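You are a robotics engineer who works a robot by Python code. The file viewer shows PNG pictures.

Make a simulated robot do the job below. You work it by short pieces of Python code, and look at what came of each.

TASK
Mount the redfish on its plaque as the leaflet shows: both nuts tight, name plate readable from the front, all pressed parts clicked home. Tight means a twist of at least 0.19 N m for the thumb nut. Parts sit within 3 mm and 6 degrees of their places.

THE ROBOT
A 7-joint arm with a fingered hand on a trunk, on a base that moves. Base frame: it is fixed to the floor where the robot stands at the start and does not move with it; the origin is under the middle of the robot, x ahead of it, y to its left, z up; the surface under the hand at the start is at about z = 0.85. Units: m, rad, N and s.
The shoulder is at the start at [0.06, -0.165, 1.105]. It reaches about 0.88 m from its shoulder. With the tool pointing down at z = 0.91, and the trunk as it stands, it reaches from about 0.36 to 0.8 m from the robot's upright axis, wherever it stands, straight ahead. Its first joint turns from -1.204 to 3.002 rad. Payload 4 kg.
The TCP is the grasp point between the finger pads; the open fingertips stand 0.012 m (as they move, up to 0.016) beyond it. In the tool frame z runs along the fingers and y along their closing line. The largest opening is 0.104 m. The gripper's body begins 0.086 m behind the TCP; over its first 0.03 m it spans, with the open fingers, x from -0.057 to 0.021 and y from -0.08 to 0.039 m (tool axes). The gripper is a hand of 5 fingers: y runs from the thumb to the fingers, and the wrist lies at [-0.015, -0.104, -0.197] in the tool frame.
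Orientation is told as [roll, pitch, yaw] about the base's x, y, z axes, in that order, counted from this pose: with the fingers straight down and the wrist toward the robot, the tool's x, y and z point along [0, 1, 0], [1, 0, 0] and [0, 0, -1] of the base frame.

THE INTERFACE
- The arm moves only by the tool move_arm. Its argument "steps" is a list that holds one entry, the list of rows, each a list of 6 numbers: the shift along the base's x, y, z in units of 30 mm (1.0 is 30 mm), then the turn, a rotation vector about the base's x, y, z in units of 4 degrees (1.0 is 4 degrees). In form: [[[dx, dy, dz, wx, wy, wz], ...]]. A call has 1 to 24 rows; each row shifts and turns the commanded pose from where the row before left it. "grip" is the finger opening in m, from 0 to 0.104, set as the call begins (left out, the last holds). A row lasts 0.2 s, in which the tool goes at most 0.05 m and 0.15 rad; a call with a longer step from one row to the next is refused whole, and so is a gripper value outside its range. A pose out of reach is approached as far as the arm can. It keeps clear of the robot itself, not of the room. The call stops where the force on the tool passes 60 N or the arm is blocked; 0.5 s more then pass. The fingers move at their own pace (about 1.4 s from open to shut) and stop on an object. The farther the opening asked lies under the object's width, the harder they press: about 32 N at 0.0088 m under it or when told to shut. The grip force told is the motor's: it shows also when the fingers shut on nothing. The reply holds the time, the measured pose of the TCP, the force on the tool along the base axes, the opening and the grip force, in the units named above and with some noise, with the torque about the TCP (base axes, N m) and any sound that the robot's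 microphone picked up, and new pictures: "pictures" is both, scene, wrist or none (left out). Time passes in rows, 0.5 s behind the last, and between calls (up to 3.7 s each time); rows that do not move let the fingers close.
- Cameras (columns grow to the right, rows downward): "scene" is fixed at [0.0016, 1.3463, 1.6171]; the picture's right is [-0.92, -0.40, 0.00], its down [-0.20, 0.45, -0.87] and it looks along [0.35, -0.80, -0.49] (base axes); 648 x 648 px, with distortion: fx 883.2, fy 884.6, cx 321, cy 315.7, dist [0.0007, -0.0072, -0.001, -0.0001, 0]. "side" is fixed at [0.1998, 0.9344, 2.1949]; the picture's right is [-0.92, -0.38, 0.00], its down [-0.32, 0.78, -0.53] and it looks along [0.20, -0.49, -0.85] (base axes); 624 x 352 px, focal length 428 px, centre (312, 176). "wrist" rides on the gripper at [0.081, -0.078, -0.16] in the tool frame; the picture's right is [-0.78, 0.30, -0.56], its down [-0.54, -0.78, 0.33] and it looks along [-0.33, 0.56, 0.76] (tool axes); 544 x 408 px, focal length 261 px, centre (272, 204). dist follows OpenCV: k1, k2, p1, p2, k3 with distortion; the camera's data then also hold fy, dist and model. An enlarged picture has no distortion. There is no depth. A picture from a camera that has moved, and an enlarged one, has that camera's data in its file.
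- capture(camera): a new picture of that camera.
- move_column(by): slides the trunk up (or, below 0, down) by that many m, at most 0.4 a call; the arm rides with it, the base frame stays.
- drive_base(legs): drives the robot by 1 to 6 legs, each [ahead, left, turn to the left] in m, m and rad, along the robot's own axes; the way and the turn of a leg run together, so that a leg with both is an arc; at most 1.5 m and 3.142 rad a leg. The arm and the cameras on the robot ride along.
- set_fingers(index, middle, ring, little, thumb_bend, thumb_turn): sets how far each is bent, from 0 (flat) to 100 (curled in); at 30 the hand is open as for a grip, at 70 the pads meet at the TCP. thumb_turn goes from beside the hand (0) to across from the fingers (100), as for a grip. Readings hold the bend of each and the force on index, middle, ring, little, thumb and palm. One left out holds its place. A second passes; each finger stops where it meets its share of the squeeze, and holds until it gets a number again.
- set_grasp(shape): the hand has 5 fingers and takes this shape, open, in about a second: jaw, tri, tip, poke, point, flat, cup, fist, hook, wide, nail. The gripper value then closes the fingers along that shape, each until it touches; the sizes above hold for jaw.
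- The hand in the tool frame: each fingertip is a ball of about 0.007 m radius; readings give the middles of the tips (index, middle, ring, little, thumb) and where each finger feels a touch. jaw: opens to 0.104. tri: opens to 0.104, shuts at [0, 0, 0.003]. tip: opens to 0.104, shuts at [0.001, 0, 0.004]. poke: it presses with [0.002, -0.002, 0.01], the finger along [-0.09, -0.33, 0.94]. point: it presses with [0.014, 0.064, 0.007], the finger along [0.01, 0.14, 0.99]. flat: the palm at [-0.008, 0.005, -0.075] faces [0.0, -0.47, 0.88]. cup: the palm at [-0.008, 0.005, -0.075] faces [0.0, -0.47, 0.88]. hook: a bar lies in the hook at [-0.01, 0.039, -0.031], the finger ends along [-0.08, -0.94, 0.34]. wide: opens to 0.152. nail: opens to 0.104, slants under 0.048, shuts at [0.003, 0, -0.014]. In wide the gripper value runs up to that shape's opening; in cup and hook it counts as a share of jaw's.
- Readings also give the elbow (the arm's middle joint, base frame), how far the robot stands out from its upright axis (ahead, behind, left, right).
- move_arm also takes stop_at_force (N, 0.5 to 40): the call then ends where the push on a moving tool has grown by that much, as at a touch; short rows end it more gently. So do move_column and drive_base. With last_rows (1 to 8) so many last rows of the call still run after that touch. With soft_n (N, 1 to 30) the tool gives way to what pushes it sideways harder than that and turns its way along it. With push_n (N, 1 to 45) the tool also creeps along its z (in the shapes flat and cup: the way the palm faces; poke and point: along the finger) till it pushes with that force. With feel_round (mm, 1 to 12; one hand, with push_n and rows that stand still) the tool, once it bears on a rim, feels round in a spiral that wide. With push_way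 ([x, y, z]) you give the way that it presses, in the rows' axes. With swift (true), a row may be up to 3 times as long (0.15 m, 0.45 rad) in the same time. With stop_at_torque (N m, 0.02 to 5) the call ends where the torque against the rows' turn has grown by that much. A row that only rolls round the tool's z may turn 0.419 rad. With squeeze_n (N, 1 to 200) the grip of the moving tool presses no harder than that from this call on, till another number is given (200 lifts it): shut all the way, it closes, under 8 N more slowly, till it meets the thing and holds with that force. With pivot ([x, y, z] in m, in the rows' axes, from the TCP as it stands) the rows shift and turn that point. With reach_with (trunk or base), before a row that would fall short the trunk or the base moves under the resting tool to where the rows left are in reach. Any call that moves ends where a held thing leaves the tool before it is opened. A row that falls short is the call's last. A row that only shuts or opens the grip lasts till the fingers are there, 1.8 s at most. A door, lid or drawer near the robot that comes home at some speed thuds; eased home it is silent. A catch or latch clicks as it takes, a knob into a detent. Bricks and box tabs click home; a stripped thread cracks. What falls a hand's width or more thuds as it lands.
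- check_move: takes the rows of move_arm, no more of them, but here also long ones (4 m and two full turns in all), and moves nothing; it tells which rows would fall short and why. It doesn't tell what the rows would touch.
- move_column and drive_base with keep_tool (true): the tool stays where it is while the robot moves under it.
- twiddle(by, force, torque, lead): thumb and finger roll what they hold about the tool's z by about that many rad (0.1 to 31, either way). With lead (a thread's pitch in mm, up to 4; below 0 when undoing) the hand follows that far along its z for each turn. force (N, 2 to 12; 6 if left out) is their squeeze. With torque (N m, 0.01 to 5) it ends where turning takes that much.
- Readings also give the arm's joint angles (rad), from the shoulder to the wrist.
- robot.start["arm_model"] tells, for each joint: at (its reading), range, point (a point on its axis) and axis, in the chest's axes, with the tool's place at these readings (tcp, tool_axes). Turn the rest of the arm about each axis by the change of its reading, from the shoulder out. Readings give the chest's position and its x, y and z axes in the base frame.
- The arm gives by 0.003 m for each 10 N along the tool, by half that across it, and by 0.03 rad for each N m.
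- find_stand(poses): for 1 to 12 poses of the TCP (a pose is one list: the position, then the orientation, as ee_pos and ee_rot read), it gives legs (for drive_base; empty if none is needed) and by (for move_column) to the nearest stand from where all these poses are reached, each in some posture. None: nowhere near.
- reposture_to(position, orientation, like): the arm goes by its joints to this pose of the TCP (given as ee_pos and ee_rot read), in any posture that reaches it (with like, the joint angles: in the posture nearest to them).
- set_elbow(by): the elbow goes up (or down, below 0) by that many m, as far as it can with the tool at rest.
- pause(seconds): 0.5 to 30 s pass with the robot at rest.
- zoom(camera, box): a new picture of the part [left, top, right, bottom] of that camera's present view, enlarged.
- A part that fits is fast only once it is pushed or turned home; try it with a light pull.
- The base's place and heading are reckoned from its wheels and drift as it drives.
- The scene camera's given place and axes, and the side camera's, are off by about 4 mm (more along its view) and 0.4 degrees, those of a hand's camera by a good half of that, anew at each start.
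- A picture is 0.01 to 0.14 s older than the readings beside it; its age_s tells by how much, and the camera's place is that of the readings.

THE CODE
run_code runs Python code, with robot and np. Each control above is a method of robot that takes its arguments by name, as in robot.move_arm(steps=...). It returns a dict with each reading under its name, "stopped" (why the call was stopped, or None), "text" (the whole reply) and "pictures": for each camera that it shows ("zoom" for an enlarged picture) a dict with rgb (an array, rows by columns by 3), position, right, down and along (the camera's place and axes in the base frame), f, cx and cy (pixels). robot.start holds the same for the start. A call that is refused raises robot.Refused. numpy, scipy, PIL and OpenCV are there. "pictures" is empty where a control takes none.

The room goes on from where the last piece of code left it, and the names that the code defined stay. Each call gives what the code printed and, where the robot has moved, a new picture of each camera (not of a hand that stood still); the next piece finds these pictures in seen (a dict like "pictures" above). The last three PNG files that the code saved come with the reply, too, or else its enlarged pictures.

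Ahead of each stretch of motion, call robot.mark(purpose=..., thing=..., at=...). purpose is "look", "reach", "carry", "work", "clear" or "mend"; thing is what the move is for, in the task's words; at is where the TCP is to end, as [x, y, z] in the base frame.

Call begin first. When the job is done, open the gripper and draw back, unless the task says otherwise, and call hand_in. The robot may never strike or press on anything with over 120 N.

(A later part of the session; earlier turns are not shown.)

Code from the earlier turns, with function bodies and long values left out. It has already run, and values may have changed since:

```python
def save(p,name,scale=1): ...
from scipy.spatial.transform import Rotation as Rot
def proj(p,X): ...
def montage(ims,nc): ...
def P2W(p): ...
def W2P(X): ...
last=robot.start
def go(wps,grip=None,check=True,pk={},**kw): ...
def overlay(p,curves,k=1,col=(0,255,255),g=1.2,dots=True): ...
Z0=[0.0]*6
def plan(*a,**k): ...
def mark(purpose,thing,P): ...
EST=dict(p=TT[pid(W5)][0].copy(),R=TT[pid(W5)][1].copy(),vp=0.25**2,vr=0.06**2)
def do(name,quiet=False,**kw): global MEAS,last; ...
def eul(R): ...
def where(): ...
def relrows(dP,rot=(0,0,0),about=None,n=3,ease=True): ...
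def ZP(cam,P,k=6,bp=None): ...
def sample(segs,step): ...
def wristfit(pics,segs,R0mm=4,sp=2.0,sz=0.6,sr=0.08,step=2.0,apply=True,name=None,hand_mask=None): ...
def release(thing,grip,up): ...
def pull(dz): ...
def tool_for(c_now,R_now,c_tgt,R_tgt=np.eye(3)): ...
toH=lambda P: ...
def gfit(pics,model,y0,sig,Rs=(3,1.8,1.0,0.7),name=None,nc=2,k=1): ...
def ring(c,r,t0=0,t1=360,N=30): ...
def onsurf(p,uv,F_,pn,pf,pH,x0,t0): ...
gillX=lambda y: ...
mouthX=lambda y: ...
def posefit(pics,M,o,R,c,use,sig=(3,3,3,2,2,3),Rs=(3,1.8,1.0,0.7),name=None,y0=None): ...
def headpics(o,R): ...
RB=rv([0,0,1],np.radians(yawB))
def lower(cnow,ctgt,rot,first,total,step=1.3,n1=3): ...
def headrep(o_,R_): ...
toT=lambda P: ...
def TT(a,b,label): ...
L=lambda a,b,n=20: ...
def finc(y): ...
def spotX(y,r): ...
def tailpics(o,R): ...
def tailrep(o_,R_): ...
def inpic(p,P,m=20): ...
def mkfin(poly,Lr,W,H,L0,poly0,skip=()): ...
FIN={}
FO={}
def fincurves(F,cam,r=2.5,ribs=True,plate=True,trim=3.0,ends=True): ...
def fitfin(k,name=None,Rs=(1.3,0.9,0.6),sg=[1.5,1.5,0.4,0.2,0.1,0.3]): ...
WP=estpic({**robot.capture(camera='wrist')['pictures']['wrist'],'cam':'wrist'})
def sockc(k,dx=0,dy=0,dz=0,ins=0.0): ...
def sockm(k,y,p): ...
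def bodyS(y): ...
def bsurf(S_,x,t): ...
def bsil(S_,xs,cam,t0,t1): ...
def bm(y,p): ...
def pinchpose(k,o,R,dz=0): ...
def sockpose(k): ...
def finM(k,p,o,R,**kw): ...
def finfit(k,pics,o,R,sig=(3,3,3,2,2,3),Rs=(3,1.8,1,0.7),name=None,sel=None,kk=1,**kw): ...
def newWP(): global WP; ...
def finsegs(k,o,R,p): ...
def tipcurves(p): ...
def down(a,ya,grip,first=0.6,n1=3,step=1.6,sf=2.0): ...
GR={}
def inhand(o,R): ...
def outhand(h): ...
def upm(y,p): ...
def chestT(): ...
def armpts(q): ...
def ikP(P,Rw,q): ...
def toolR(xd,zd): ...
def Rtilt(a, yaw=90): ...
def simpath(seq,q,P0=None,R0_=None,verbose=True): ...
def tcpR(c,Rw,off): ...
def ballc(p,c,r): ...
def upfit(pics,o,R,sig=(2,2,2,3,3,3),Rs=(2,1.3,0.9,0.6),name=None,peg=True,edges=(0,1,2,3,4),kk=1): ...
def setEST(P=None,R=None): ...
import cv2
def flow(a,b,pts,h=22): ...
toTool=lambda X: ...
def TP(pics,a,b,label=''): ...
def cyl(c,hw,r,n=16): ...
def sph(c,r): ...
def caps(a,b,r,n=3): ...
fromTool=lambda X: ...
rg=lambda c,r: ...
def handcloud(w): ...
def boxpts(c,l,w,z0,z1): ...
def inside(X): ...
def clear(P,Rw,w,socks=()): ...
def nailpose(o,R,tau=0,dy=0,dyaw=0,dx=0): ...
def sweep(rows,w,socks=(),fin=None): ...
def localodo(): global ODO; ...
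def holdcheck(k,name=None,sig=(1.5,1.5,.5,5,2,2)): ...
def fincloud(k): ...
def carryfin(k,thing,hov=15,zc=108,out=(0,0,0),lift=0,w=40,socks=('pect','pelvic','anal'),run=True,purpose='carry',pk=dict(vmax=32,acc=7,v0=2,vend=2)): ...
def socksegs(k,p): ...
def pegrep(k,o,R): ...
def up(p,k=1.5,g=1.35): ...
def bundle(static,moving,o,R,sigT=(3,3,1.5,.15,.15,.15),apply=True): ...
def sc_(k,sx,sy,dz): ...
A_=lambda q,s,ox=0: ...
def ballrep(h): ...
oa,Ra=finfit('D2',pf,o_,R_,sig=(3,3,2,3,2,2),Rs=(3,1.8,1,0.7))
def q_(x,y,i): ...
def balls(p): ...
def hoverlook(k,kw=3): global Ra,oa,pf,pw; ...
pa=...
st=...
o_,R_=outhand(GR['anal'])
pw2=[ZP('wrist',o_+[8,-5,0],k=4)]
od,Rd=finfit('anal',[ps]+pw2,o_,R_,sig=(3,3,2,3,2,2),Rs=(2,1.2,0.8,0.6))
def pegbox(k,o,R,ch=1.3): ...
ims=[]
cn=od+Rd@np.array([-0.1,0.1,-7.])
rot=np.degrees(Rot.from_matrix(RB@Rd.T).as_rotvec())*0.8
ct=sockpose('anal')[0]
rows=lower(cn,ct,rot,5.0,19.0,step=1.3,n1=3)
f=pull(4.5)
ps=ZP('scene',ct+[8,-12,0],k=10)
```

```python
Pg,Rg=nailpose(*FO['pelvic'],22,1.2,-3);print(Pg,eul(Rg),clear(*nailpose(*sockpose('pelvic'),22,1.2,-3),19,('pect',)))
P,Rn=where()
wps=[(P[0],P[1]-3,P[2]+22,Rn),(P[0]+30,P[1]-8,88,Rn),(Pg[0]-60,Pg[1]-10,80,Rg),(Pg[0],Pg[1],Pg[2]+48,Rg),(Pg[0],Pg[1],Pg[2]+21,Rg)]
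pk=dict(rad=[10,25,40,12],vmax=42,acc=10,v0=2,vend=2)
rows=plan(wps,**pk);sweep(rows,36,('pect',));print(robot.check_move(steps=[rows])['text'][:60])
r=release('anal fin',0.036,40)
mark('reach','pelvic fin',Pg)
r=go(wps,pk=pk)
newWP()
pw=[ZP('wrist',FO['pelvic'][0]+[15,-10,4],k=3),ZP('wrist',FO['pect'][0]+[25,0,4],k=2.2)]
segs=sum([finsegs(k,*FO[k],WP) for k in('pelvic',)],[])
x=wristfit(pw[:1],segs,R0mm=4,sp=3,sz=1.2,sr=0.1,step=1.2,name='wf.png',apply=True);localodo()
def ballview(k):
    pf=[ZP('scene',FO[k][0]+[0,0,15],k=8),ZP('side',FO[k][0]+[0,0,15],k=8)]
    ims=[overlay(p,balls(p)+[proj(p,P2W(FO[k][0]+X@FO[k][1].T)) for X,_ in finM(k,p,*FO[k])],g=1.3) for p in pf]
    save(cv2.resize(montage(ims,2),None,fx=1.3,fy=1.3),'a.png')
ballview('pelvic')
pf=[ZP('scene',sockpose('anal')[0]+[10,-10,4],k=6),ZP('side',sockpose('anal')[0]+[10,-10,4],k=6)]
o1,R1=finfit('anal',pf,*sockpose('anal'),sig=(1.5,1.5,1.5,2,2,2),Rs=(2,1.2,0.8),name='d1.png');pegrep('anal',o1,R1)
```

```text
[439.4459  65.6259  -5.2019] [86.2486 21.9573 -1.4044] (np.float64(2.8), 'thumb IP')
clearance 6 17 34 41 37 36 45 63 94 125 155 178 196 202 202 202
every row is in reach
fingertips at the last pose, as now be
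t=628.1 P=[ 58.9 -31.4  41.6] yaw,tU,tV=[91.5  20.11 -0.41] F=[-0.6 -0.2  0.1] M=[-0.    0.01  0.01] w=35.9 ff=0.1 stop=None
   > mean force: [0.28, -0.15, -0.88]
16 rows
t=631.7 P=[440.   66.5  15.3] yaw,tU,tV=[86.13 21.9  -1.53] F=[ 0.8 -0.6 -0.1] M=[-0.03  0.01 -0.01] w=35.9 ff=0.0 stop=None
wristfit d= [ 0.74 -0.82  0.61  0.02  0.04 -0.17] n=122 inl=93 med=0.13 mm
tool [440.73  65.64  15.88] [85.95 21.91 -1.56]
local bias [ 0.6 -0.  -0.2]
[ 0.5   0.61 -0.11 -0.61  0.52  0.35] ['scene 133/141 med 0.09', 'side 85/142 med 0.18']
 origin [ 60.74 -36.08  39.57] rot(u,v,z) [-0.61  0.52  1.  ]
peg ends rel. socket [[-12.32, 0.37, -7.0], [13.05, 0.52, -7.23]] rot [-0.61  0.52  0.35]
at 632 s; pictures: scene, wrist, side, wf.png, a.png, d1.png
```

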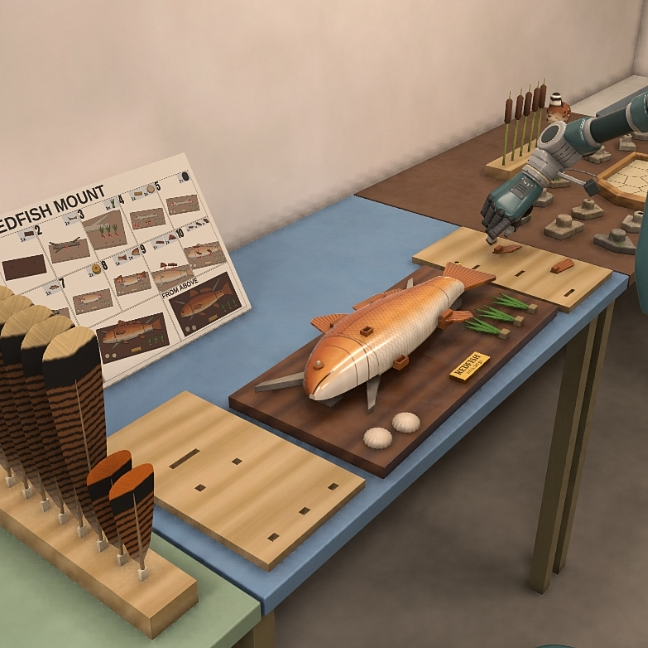

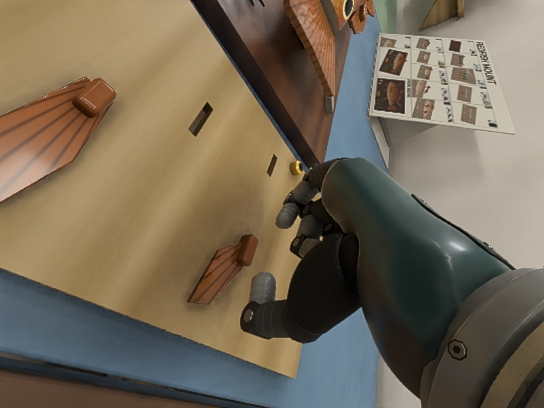

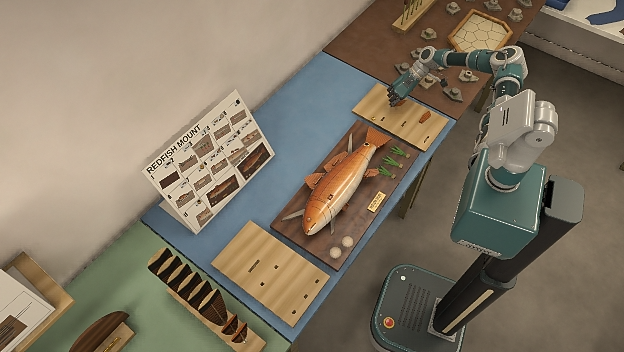

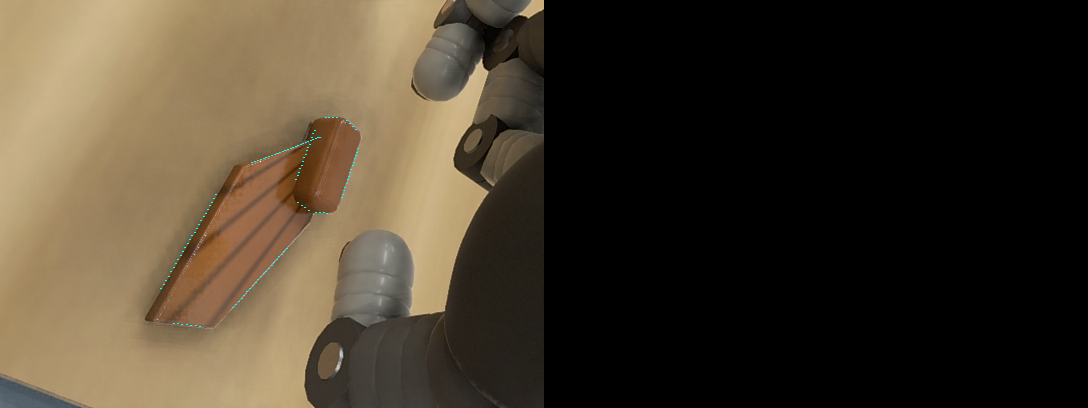

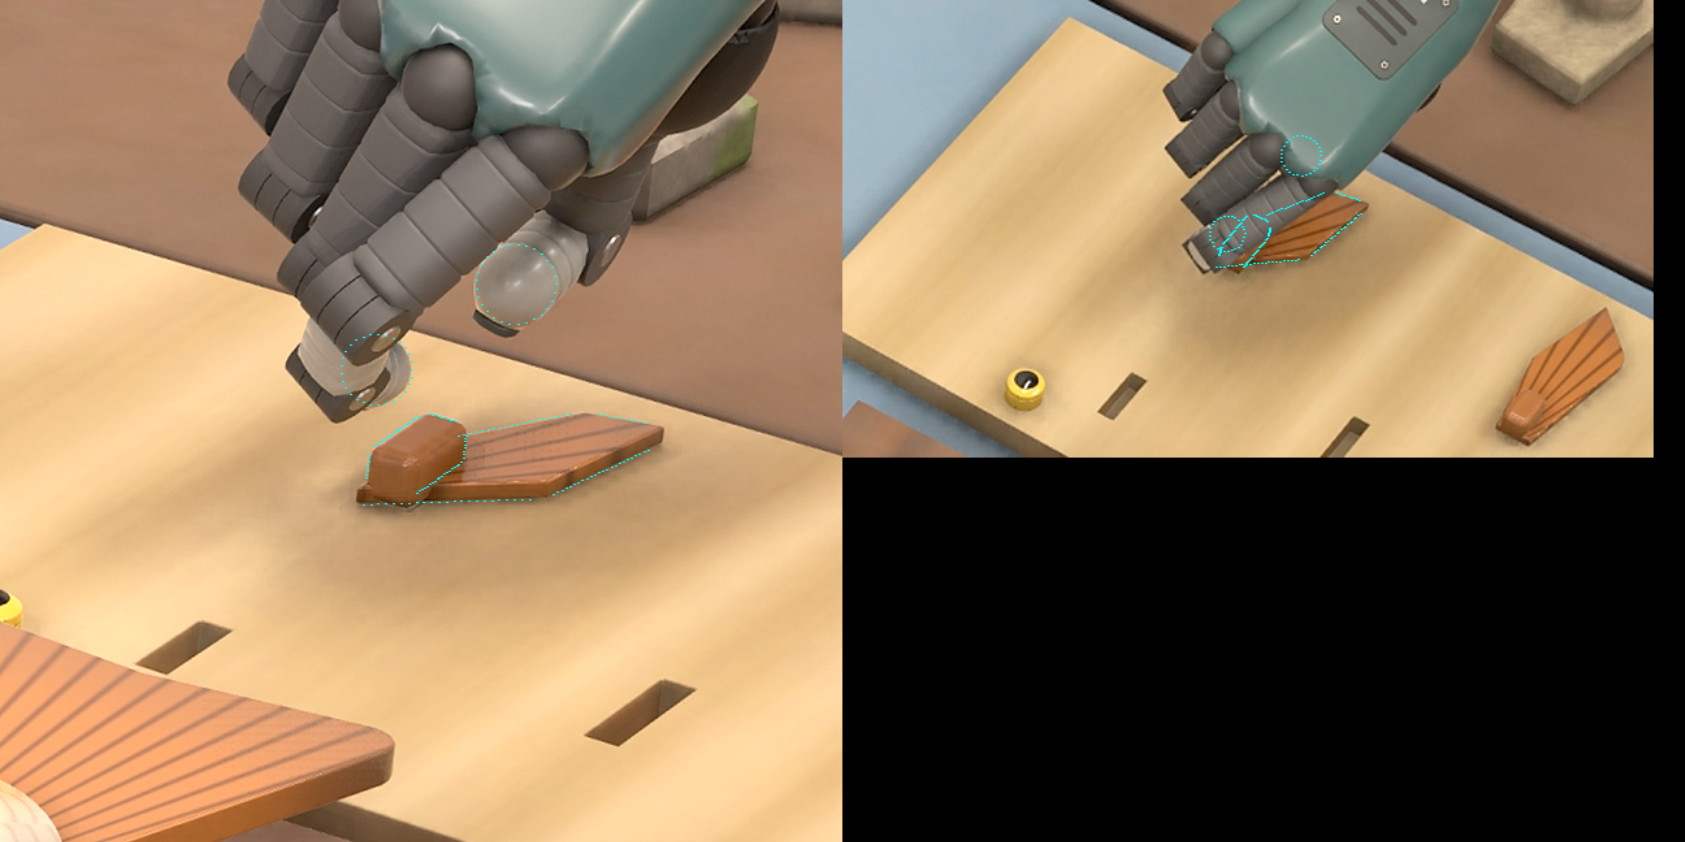

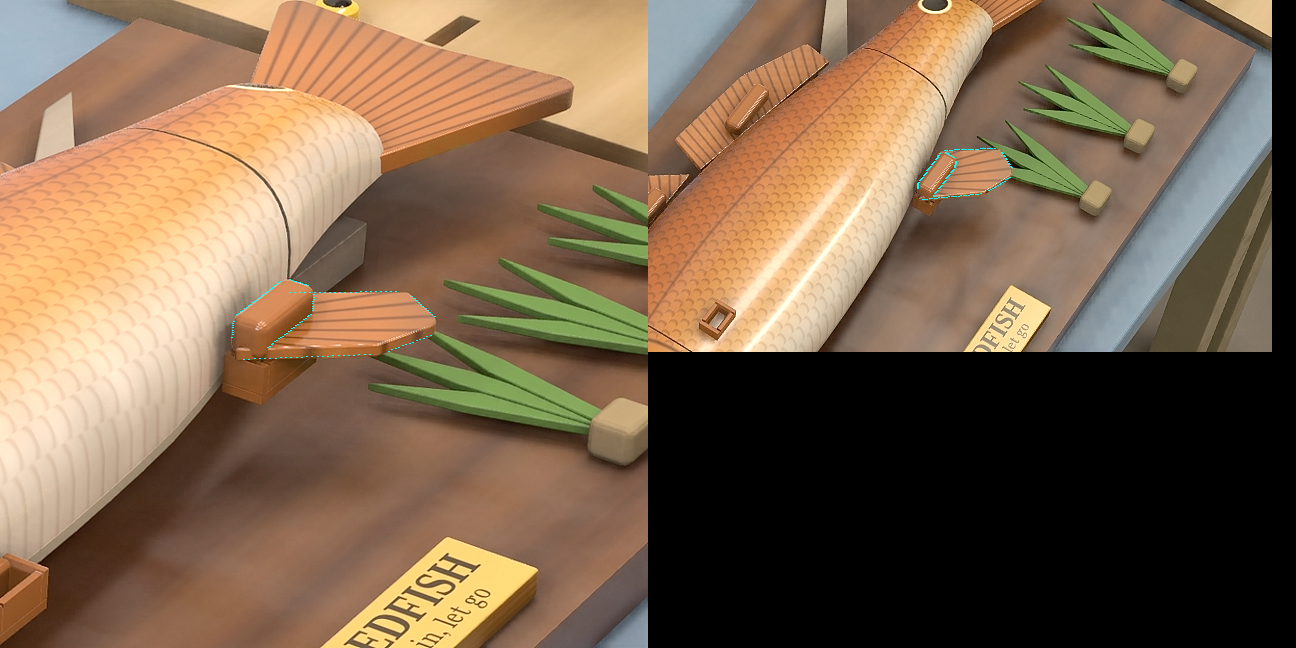

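```python
r=down(Pg+[0,0,-2.2],Rg,0.030,first=0.62,n1=4,step=1.3,sf=2.0)
if abs(W2P(EST['p'])[2]-Pg[2])<3.2:
    r=do('move_arm',steps=[[Z0,Z0,Z0]],grip=0.0,squeeze_n=7,push_n=2)
GR['pelvic']=inhand(*FO['pelvic']);ballrep(GR['pelvic'])
h=holdcheck('pelvic',name='h.png',sig=(2,2,1,1,1,1.5));ballrep(h)
ps=ZP('scene',FO['pelvic'][0]+[0,0,8],k=9);save(overlay(ps,[],g=1.3),'g.png')
```

```text
t=634.4 P=[439.5  65.4  -7.5] yaw,tU,tV=[86.19 21.93 -1.45] F=[0.8 0.6 1. ] M=[ 0.   -0.01  0.  ] w=31.8 ff=0.0 stop=None
   > touch: [-, -, -, -, [0.007, -0.0192, -0.0087]]
t=635.9 P=[439.7  64.1  -8.3] yaw,tU,tV=[86.08 21.78 -1.47] F=[ 0.3 -0.7  2.7] M=[-0.04  0.03 -0.01] w=21.0 ff=3.0 stop=None
   > mean force: [0.15, -0.29, 1.4]
   > touch: [[0.0016, 0.0117, -0.0117], -, -, -, [0.0038, -0.0134, -0.0141]]
   index ball in fin frame [-18.5  -3.4   9.4]
   thumb ball in fin frame [18.6 -6.1 12.3]
[-0.71 -0.63 -1.91  0.4  -0.1   0.68] ['wrist 102/121 med 0.10']
 origin [439.22  60.33  -7.98] rot(u,v,z) [ 0.4 -0.1  0.2]
 in hand [ 3.38  0.2  -1.67] change [1.28 0.66 1.55] [-0.2 -0.4 -0.7]
   index ball in fin frame [-17.8  -2.5  11.4]
   thumb ball in fin frame [19.3 -5.6 14.2]
at 636 s; pictures: scene, wrist, side, h.png, g.png
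```

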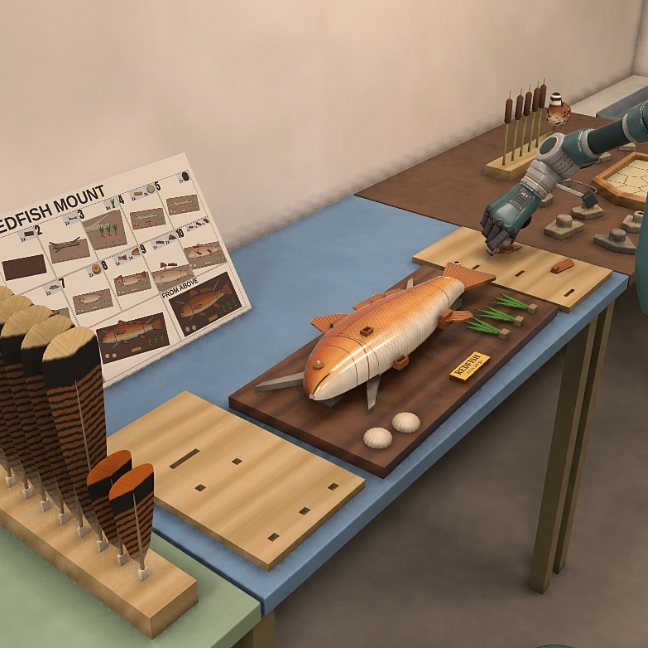

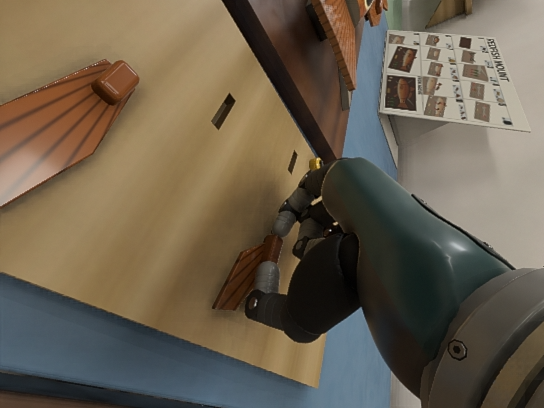

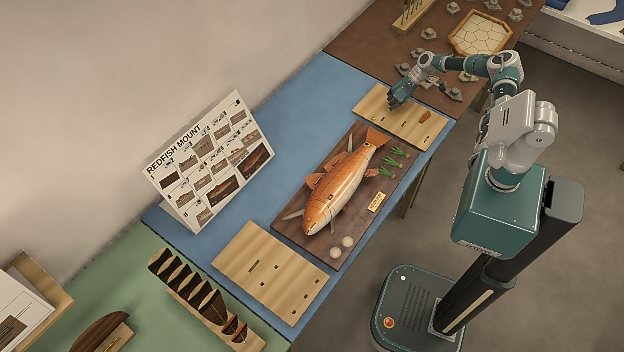

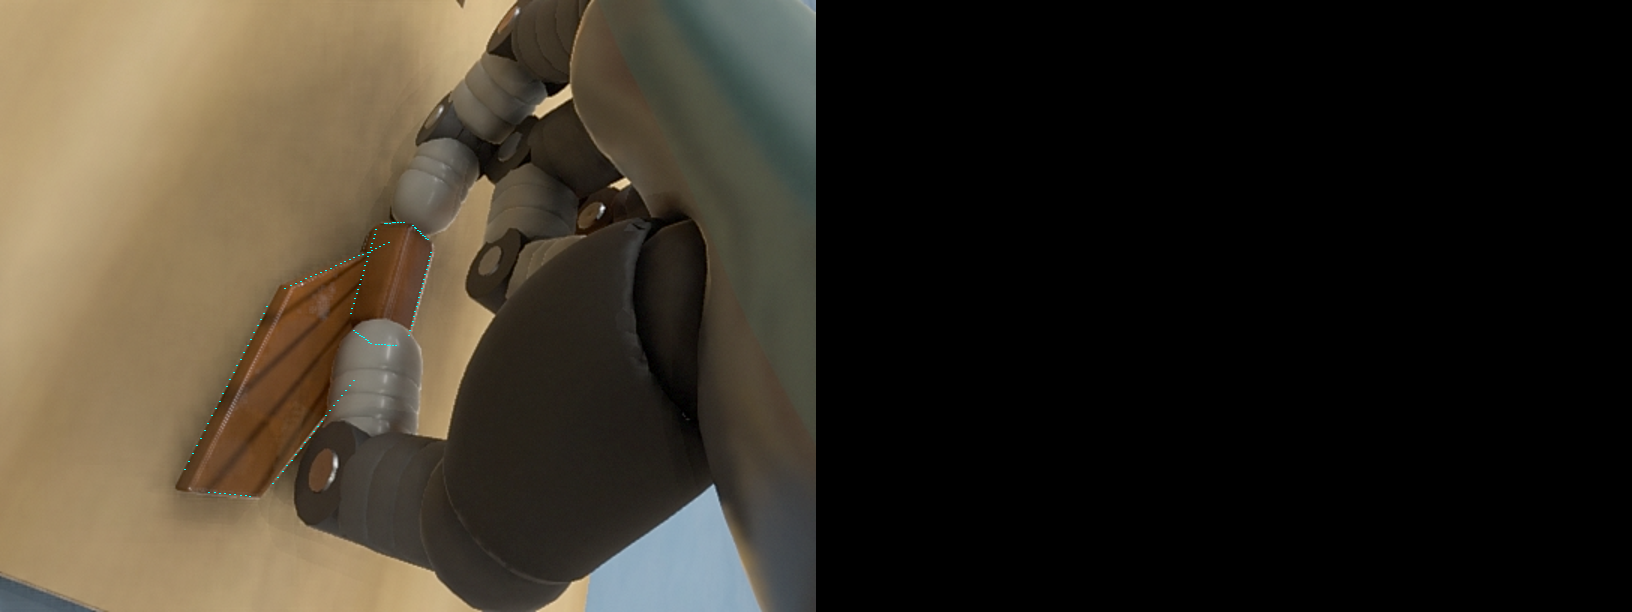

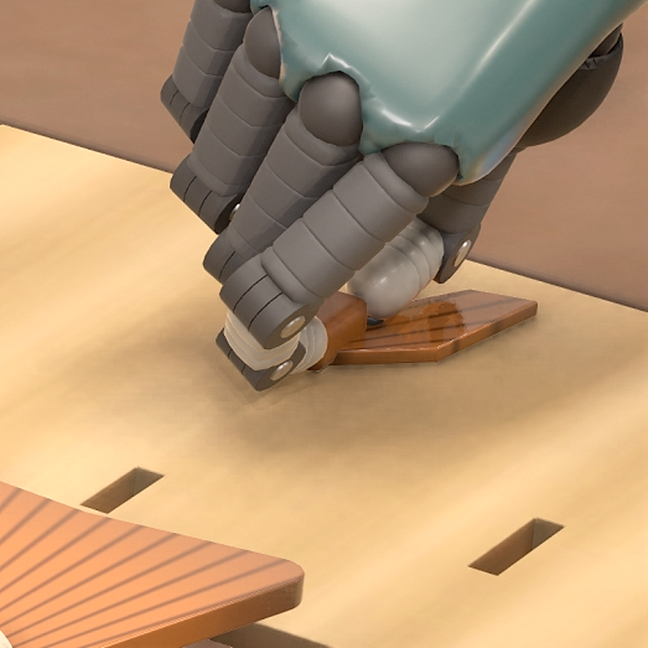

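```python
r=do('move_arm',steps=[[Z0]])
print(np.round(np.array(last['fingertips'])[[0,4]]*1000,1),last['finger forces'])
h=holdcheck('pelvic',sig=(2,2,1,1,1,1.5));ballrep(h)
o_,R_=outhand(h);p=ZP('wrist',o_+[5,0,8],k=5);ps=ZP('scene',o_+[0,0,8],k=14)
save(cv2.resize(montage([overlay(p,[],g=1.8),overlay(ps,[],g=1.4)],2),None,fx=1.4,fy=1.4),'g.png')
```

```text
t=636.2 P=[439.7  64.1  -8.3] yaw,tU,tV=[86.08 21.78 -1.47] F=[ 1.1 -1.   0.5] M=[-0.02  0.01 -0.02] w=21.0 ff=3.5 stop=None
   > mean force: [0.23, -0.41, 1.62]
   > touch: [[0.0012, 0.0119, -0.0117], -, -, -, [0.0041, -0.0129, -0.0145]]
[[  2.7  17.8 -13.6]
 [  2.2 -19.4 -16.5]] [2.9, 0.0, 0.0, 0.0, 4.6, 0.0]
[-0.69 -0.53 -1.99  0.39 -0.09  0.63] ['wrist 101/122 med 0.11']
 origin [439.25  60.42  -8.06] rot(u,v,z) [ 0.39 -0.09  0.15]
 in hand [ 3.32  0.18 -1.56] change [1.22 0.65 1.65] [-0.2 -0.4 -0.6]
   index ball in fin frame [-17.8  -2.6  11.5]
   thumb ball in fin frame [19.3 -5.7 14.3]
at 636 s; pictures: scene, wrist, side, g.png
```

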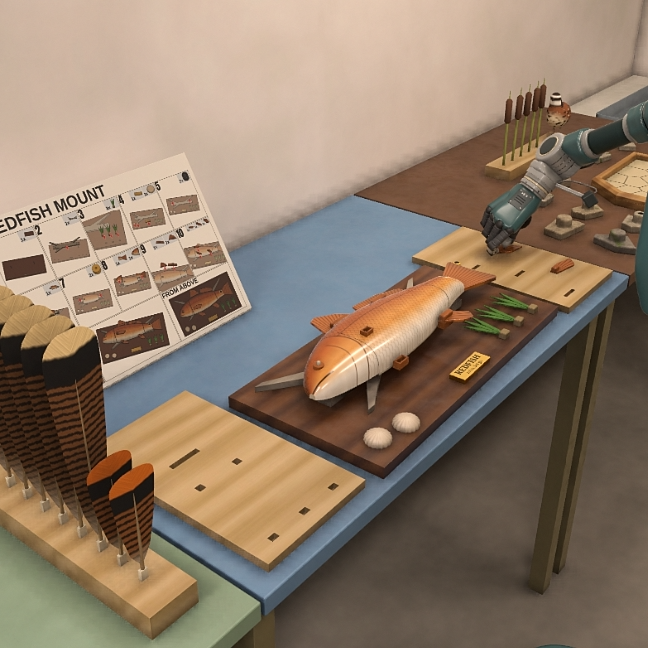

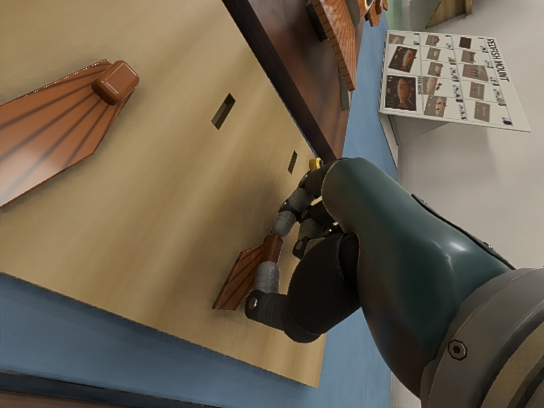

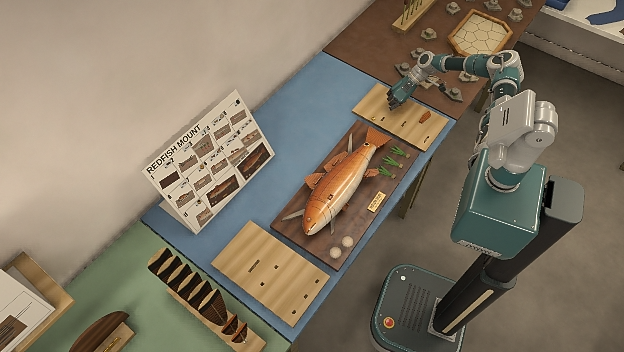

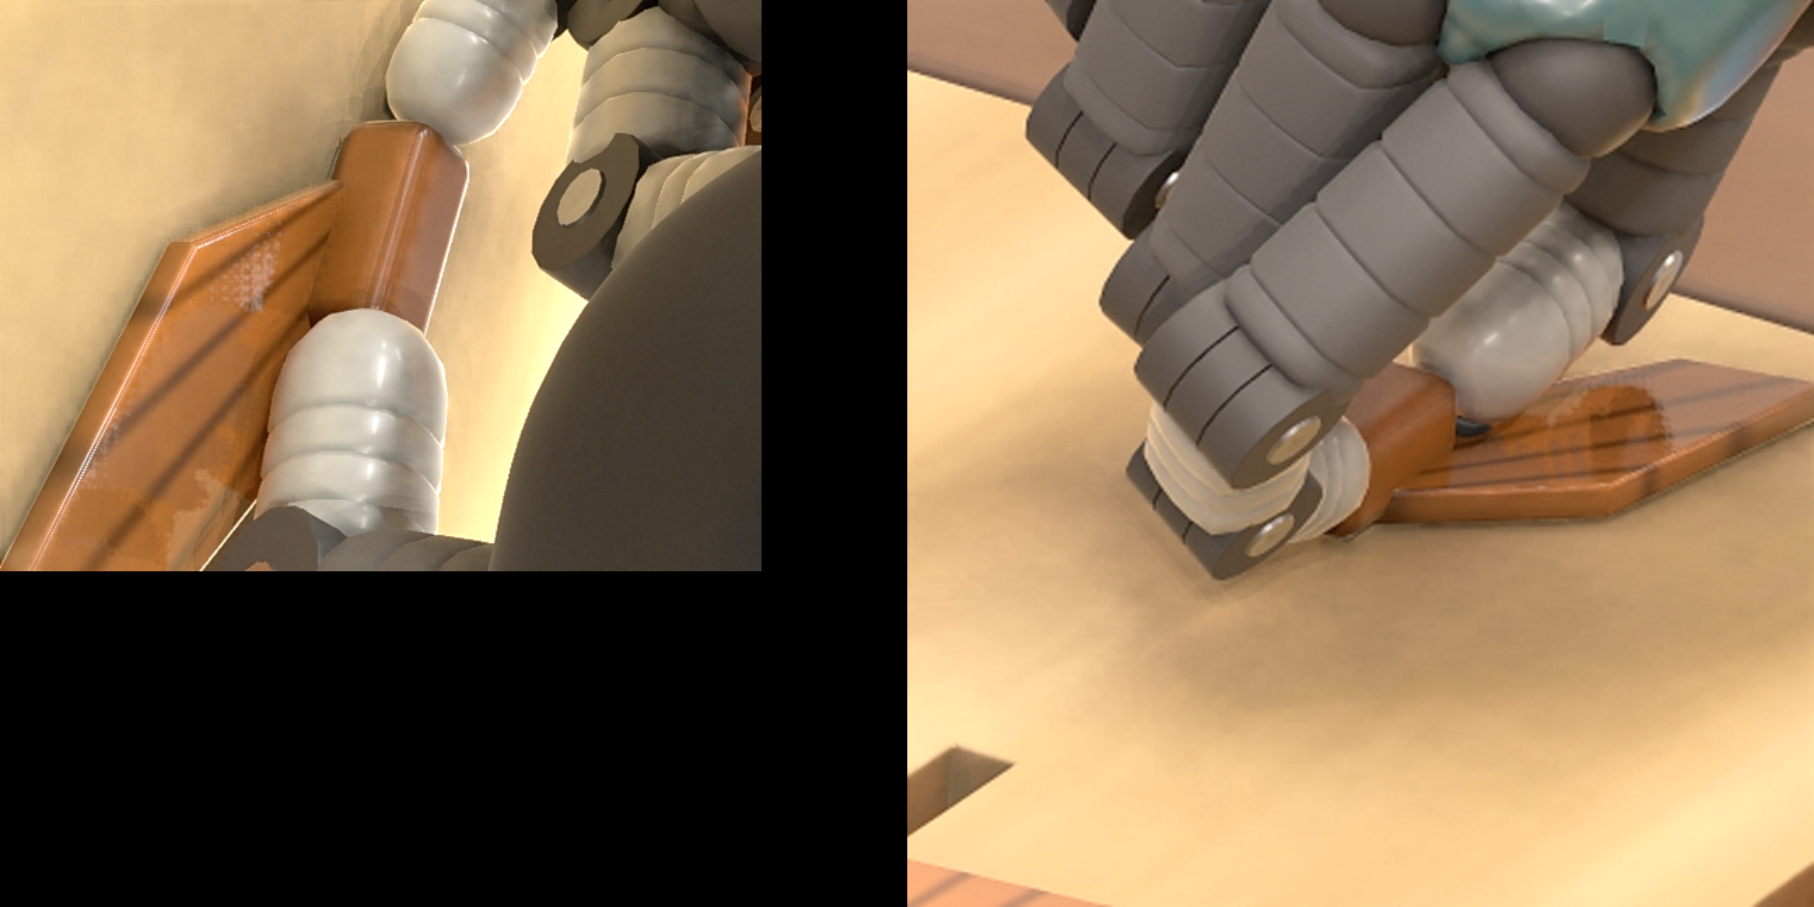

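```python
mark('mend','pelvic fin',where()[0]+[0,2.7,0])
r=do('move_arm',steps=[[Z0]],grip=0.028)
r=do('move_arm',steps=[relrows([0,1.5,2.5],n=1)+relrows([0,1.4,0.5],n=1)+relrows([0,0,-1.5],n=1)+relrows([0,0,-1.2],n=1)])
def relfin(k):
    newWP();o_,R_=FO[k];pw=[ZP('wrist',o_+R_@np.array([8,-5,4]),k=3)]
    ow,Rw=finfit(k,pw,o_,R_,sig=(2,2,1,.4,.4,1),Rs=(3,1.8,1,0.7));h=inhand(ow,Rw);ballrep(h);return h
h=relfin('pelvic')
```

```text
t=637.2 P=[439.6  64.1  -8.4] yaw,tU,tV=[86.09 21.78 -1.46] F=[-0.8  0.   0.6] M=[ 0.    0.   -0.01] w=27.6 ff=0.1 stop=None
   > mean force: [0.17, 0.23, 1.1]
   > touch: [-, -, -, -, [0.0067, -0.0249, -0.0087]]
t=638.4 P=[439.4  67.4  -8. ] yaw,tU,tV=[86.11 21.81 -1.5 ] F=[-0.1  0.2  1.1] M=[-0.01 -0.06 -0.01] w=27.6 ff=0.1 stop=None
   > touch: [-, -, -, -, [0.0078, -0.0164, -0.0082]]
[-0.28 -0.77 -1.95 -0.03  0.13  0.7 ] ['wrist 109/133 med 0.11']
 origin [439.63  60.13  -8.02] rot(u,v,z) [-0.03  0.13  0.22]
   index ball in fin frame [-20.8   1.2  10.8]
   thumb ball in fin frame [21.4 -2.1 12.9]
at 638 s; pictures: scene, wrist, side, 1804_zoom.png
```

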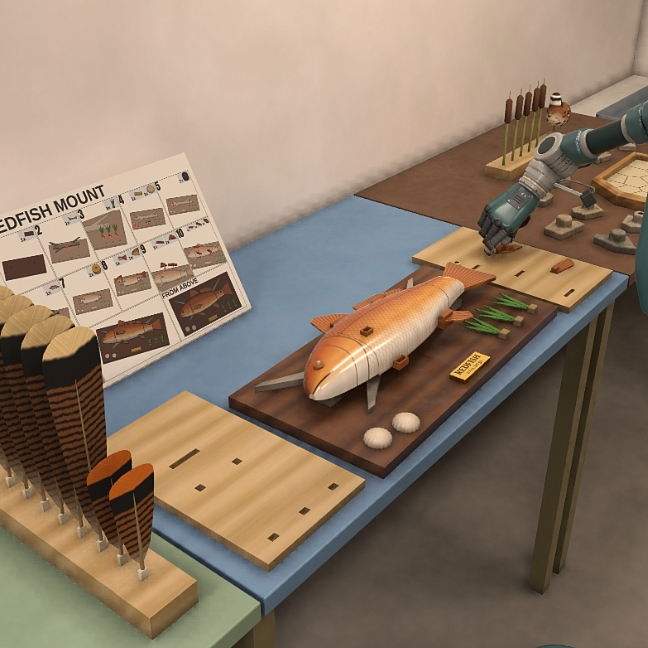

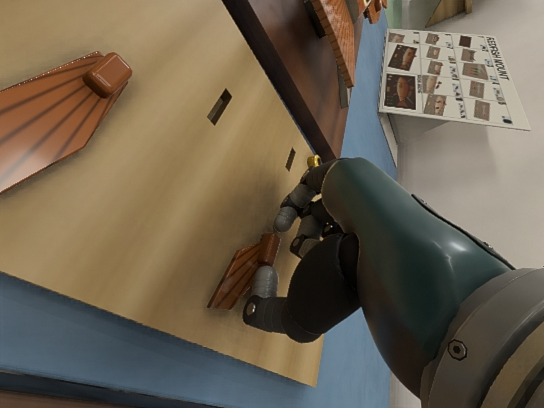

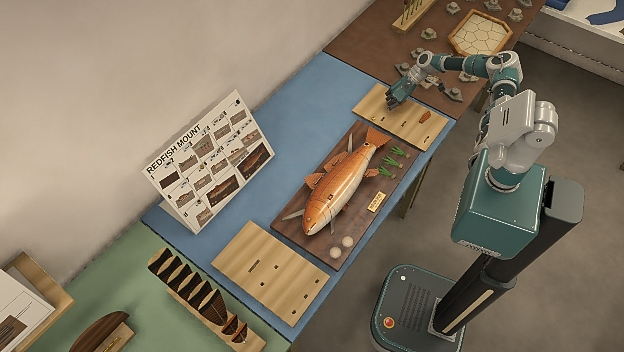

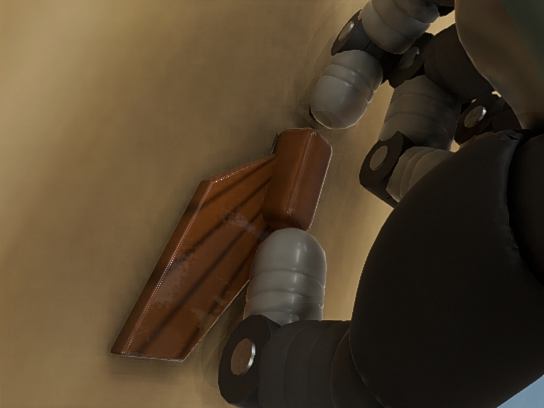

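```python
r=do('move_arm',steps=[[Z0,Z0,Z0]],grip=0.0,squeeze_n=7)
h=relfin('pelvic');GR['pelvic']=h
o_,R_=outhand(h);Ph,Rh=tool_for(o_,R_,sockpose('pelvic')[0],RB);print(Ph,eul(Rh),clear(Ph,Rh,19,('pect',)),clear(Ph,Rh,28,('pect',)))
```

```text
t=639.9 P=[439.5  67.4  -7.7] yaw,tU,tV=[86.12 21.81 -1.52] F=[0.7 0.4 1.8] M=[-0.01 -0.    0.02] w=19.6 ff=5.9 stop=None
   > mean force: [-0.15, -0.8, 1.63]
   > touch: [[0.0019, 0.0117, -0.0122], -, -, -, [0.0035, -0.0119, -0.0135]]
[-1.14 -0.44 -1.72  0.08  0.18  0.  ] ['wrist 105/130 med 0.09']
 origin [438.76  60.48  -7.79] rot(u,v,z) [ 0.08  0.18 -0.48]
   index ball in fin frame [-17.1   0.4  11.8]
   thumb ball in fin frame [17.5 -1.  13.9]
[-91.0007 -39.6017  39.7712] [87.3352 21.7539 -1.2457] (np.float64(0.6), 'thumb IP') (np.float64(0.9), 'thumb IP')
at 640 s; pictures: scene, wrist, side, 1809_zoom.png
```

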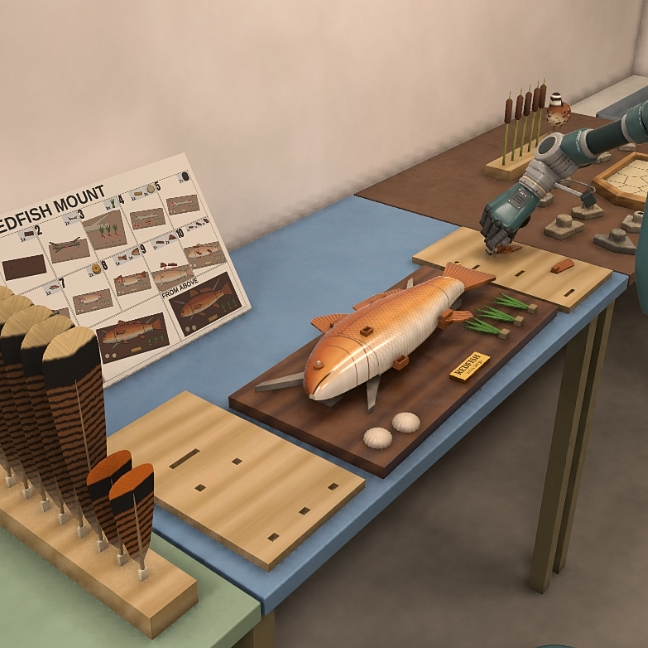

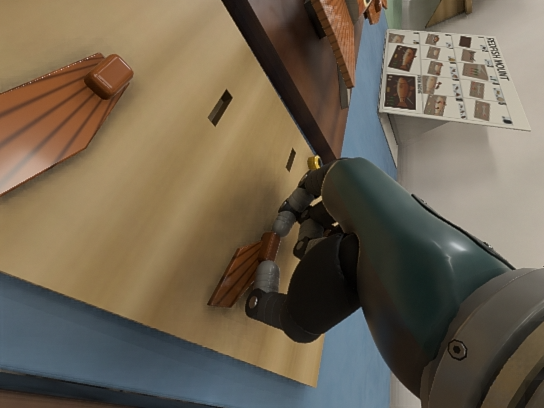

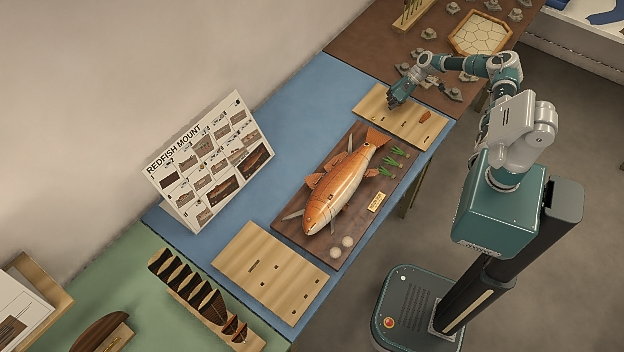

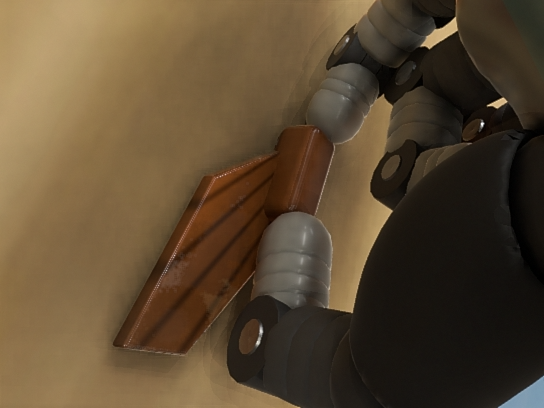

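```python
mark('carry','pelvic fin',Ph)
r=do('move_arm',steps=[relrows([0,0,3],n=1)+relrows([0,0,5],n=1)+relrows([0,0,8],n=1)+relrows([0,0,8],n=1)])
FIN['pelvic']['zb']=0.3
print(np.round(np.array(last['fingertips'])[[0,4]]*1000,1),last['finger forces'])
h=holdcheck('pelvic',name='h.png',sig=(1.5,1.5,.5,4,2,2));ballrep(h)
o_,R_=outhand(GR['pelvic']);Ph,Rh=tool_for(o_,R_,sockpose('pelvic')[0]+[0,0,14],RB);P,Rn=where();print(Ph,eul(Rh))
wps=[(P[0]-10,P[1]-20,85,Rn),(Ph[0]+50,Ph[1]-22,98,Rh),(Ph[0],Ph[1]-3,Ph[2]+16,Rh),(Ph[0],Ph[1]-0.5,Ph[2],Rh)]
pk=dict(rad=[35,30,8],vmax=36,acc=7,v0=2,vend=2);rows=plan(wps,**pk);print(len(rows));sweep(rows,19,('pect','pelvic'),fincloud('pelvic'));print(robot.check_move(steps=[rows])['text'][:60])
```

```text
t=641.2 P=[439.3  67.3  16.3] yaw,tU,tV=[86.12 21.84 -1.55] F=[-0.2 -0.4 -0.3] M=[0.   0.03 0.01] w=19.6 ff=3.2 stop=None
   > touch: [[0.0019, 0.0122, -0.0125], -, -, -, [0.0038, -0.0121, -0.0157]]
[[  2.6  17.3 -13.7]
 [  2.7 -17.9 -14.8]] [4.1, 0.1, 0.1, 0.0, 4.0, 0.0]
[-0.41  0.53 -0.5  -6.92  3.67 -0.61] ['wrist 117/124 med 0.10']
 origin [437.68  59.96  15.79] rot(u,v,z) [-6.82  3.79 -1.1 ]
 in hand [ 7.11  1.18 -2.29] change [0.61 0.9  0.21] [-2.8  7.1  1.8]
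   index ball in fin frame [-16.9  -0.8  11.2]
   thumb ball in fin frame [18.1 -3.1 14.2]
[-91.0007 -39.6017  53.7712] [87.3352 21.7539 -1.2457]
23
clearance 205/248 204/246 204/243 200/235 177/208 146/174 118/140 92/108 68/77 53/50 44/36 42/33 44/35 44/36 45/36 47/38 50/42 47/39 37/30 26/20 18/12 11/7 8/5
every row is in reach
fingertips at the last pose, as now be
at 641 s; pictures: scene, wrist, side, h.png
```

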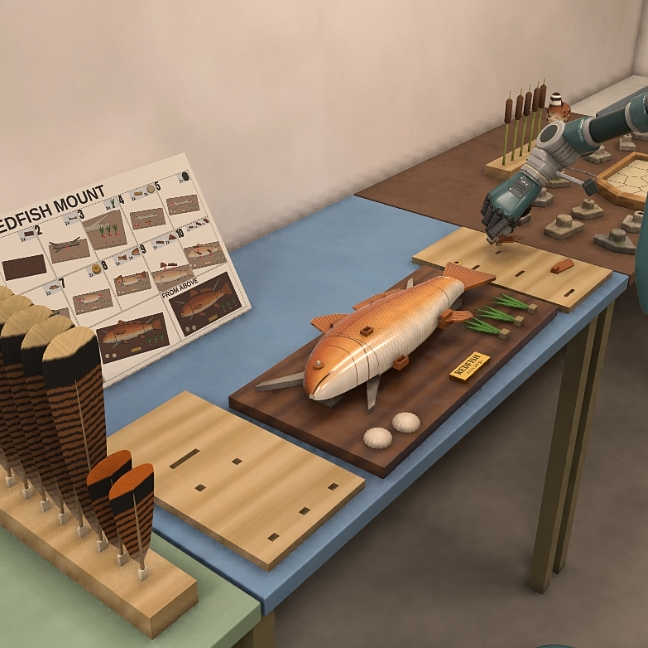

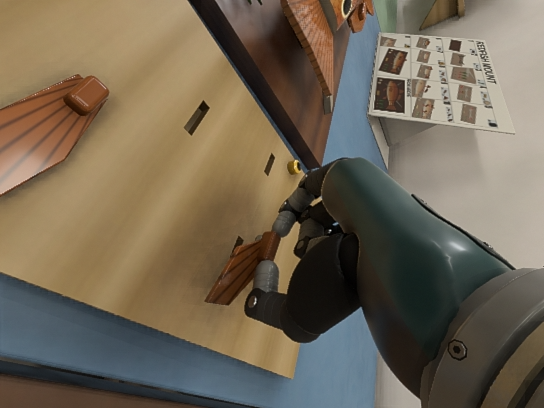

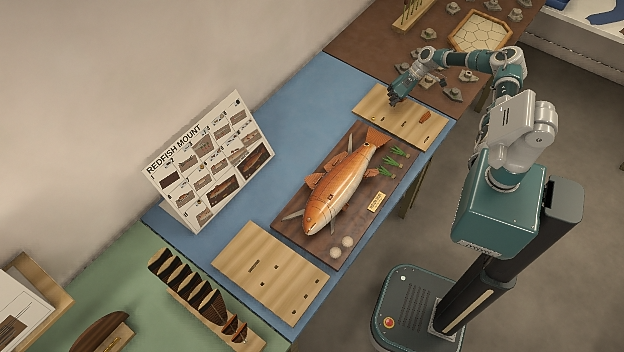

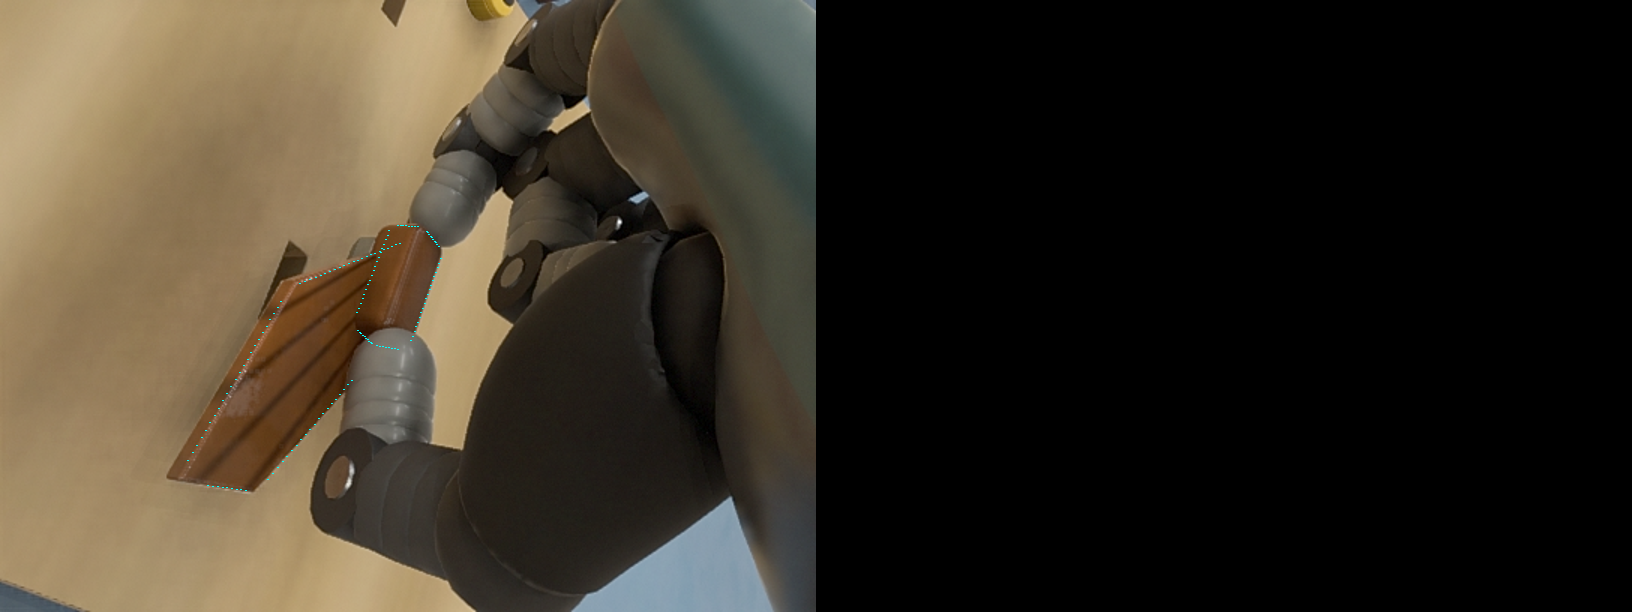

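```python
newWP();o_,R_=outhand(GR['pelvic'])
ps=ZP('scene',o_+[10,-5,4],k=12);pw2=[ZP('wrist',o_+[12,-8,0],k=4)];pd=ZP('side',o_+[10,-5,4],k=8)
od,Rd=finfit('pelvic',[ps,pd]+pw2,o_,R_,sig=(2,2,2,4,4,3),Rs=(2.5,1.5,0.9,0.6));h=inhand(od,Rd);ballrep(h)
print([((np.array(t)*1000-h[0])@h[1]).round(1) for t in last['touch'] if t is not None and not isinstance(t,str)])
ims=[]
for p in [ps]+pw2:
    cs=[proj(p,P2W(od+X@Rd.T)) for X,_ in finM('pelvic',p,od,Rd)]+balls(p)
    ims.append(overlay(p,cs,g=1.5))
save(cv2.resize(montage(ims,2),None,fx=1.45,fy=1.45),'a.png')
```

```text
[ 0.21 -0.96  0.76 -2.47  2.31 -1.43] ['scene 82/126 med 0.19', 'side 74/106 med 0.13', 'wrist 90/98 med 0.15']
 origin [438.49  59.09  16.99] rot(u,v,z) [-2.36  2.44 -1.92]
   index ball in fin frame [-17.4   0.8  10.4]
   thumb ball in fin frame [17.7 -0.8 12.8]
[array([-12.3,   1.8,   9.8]), array([11.8, -2. , 12.9])]
at 641 s; pictures: a.png
```

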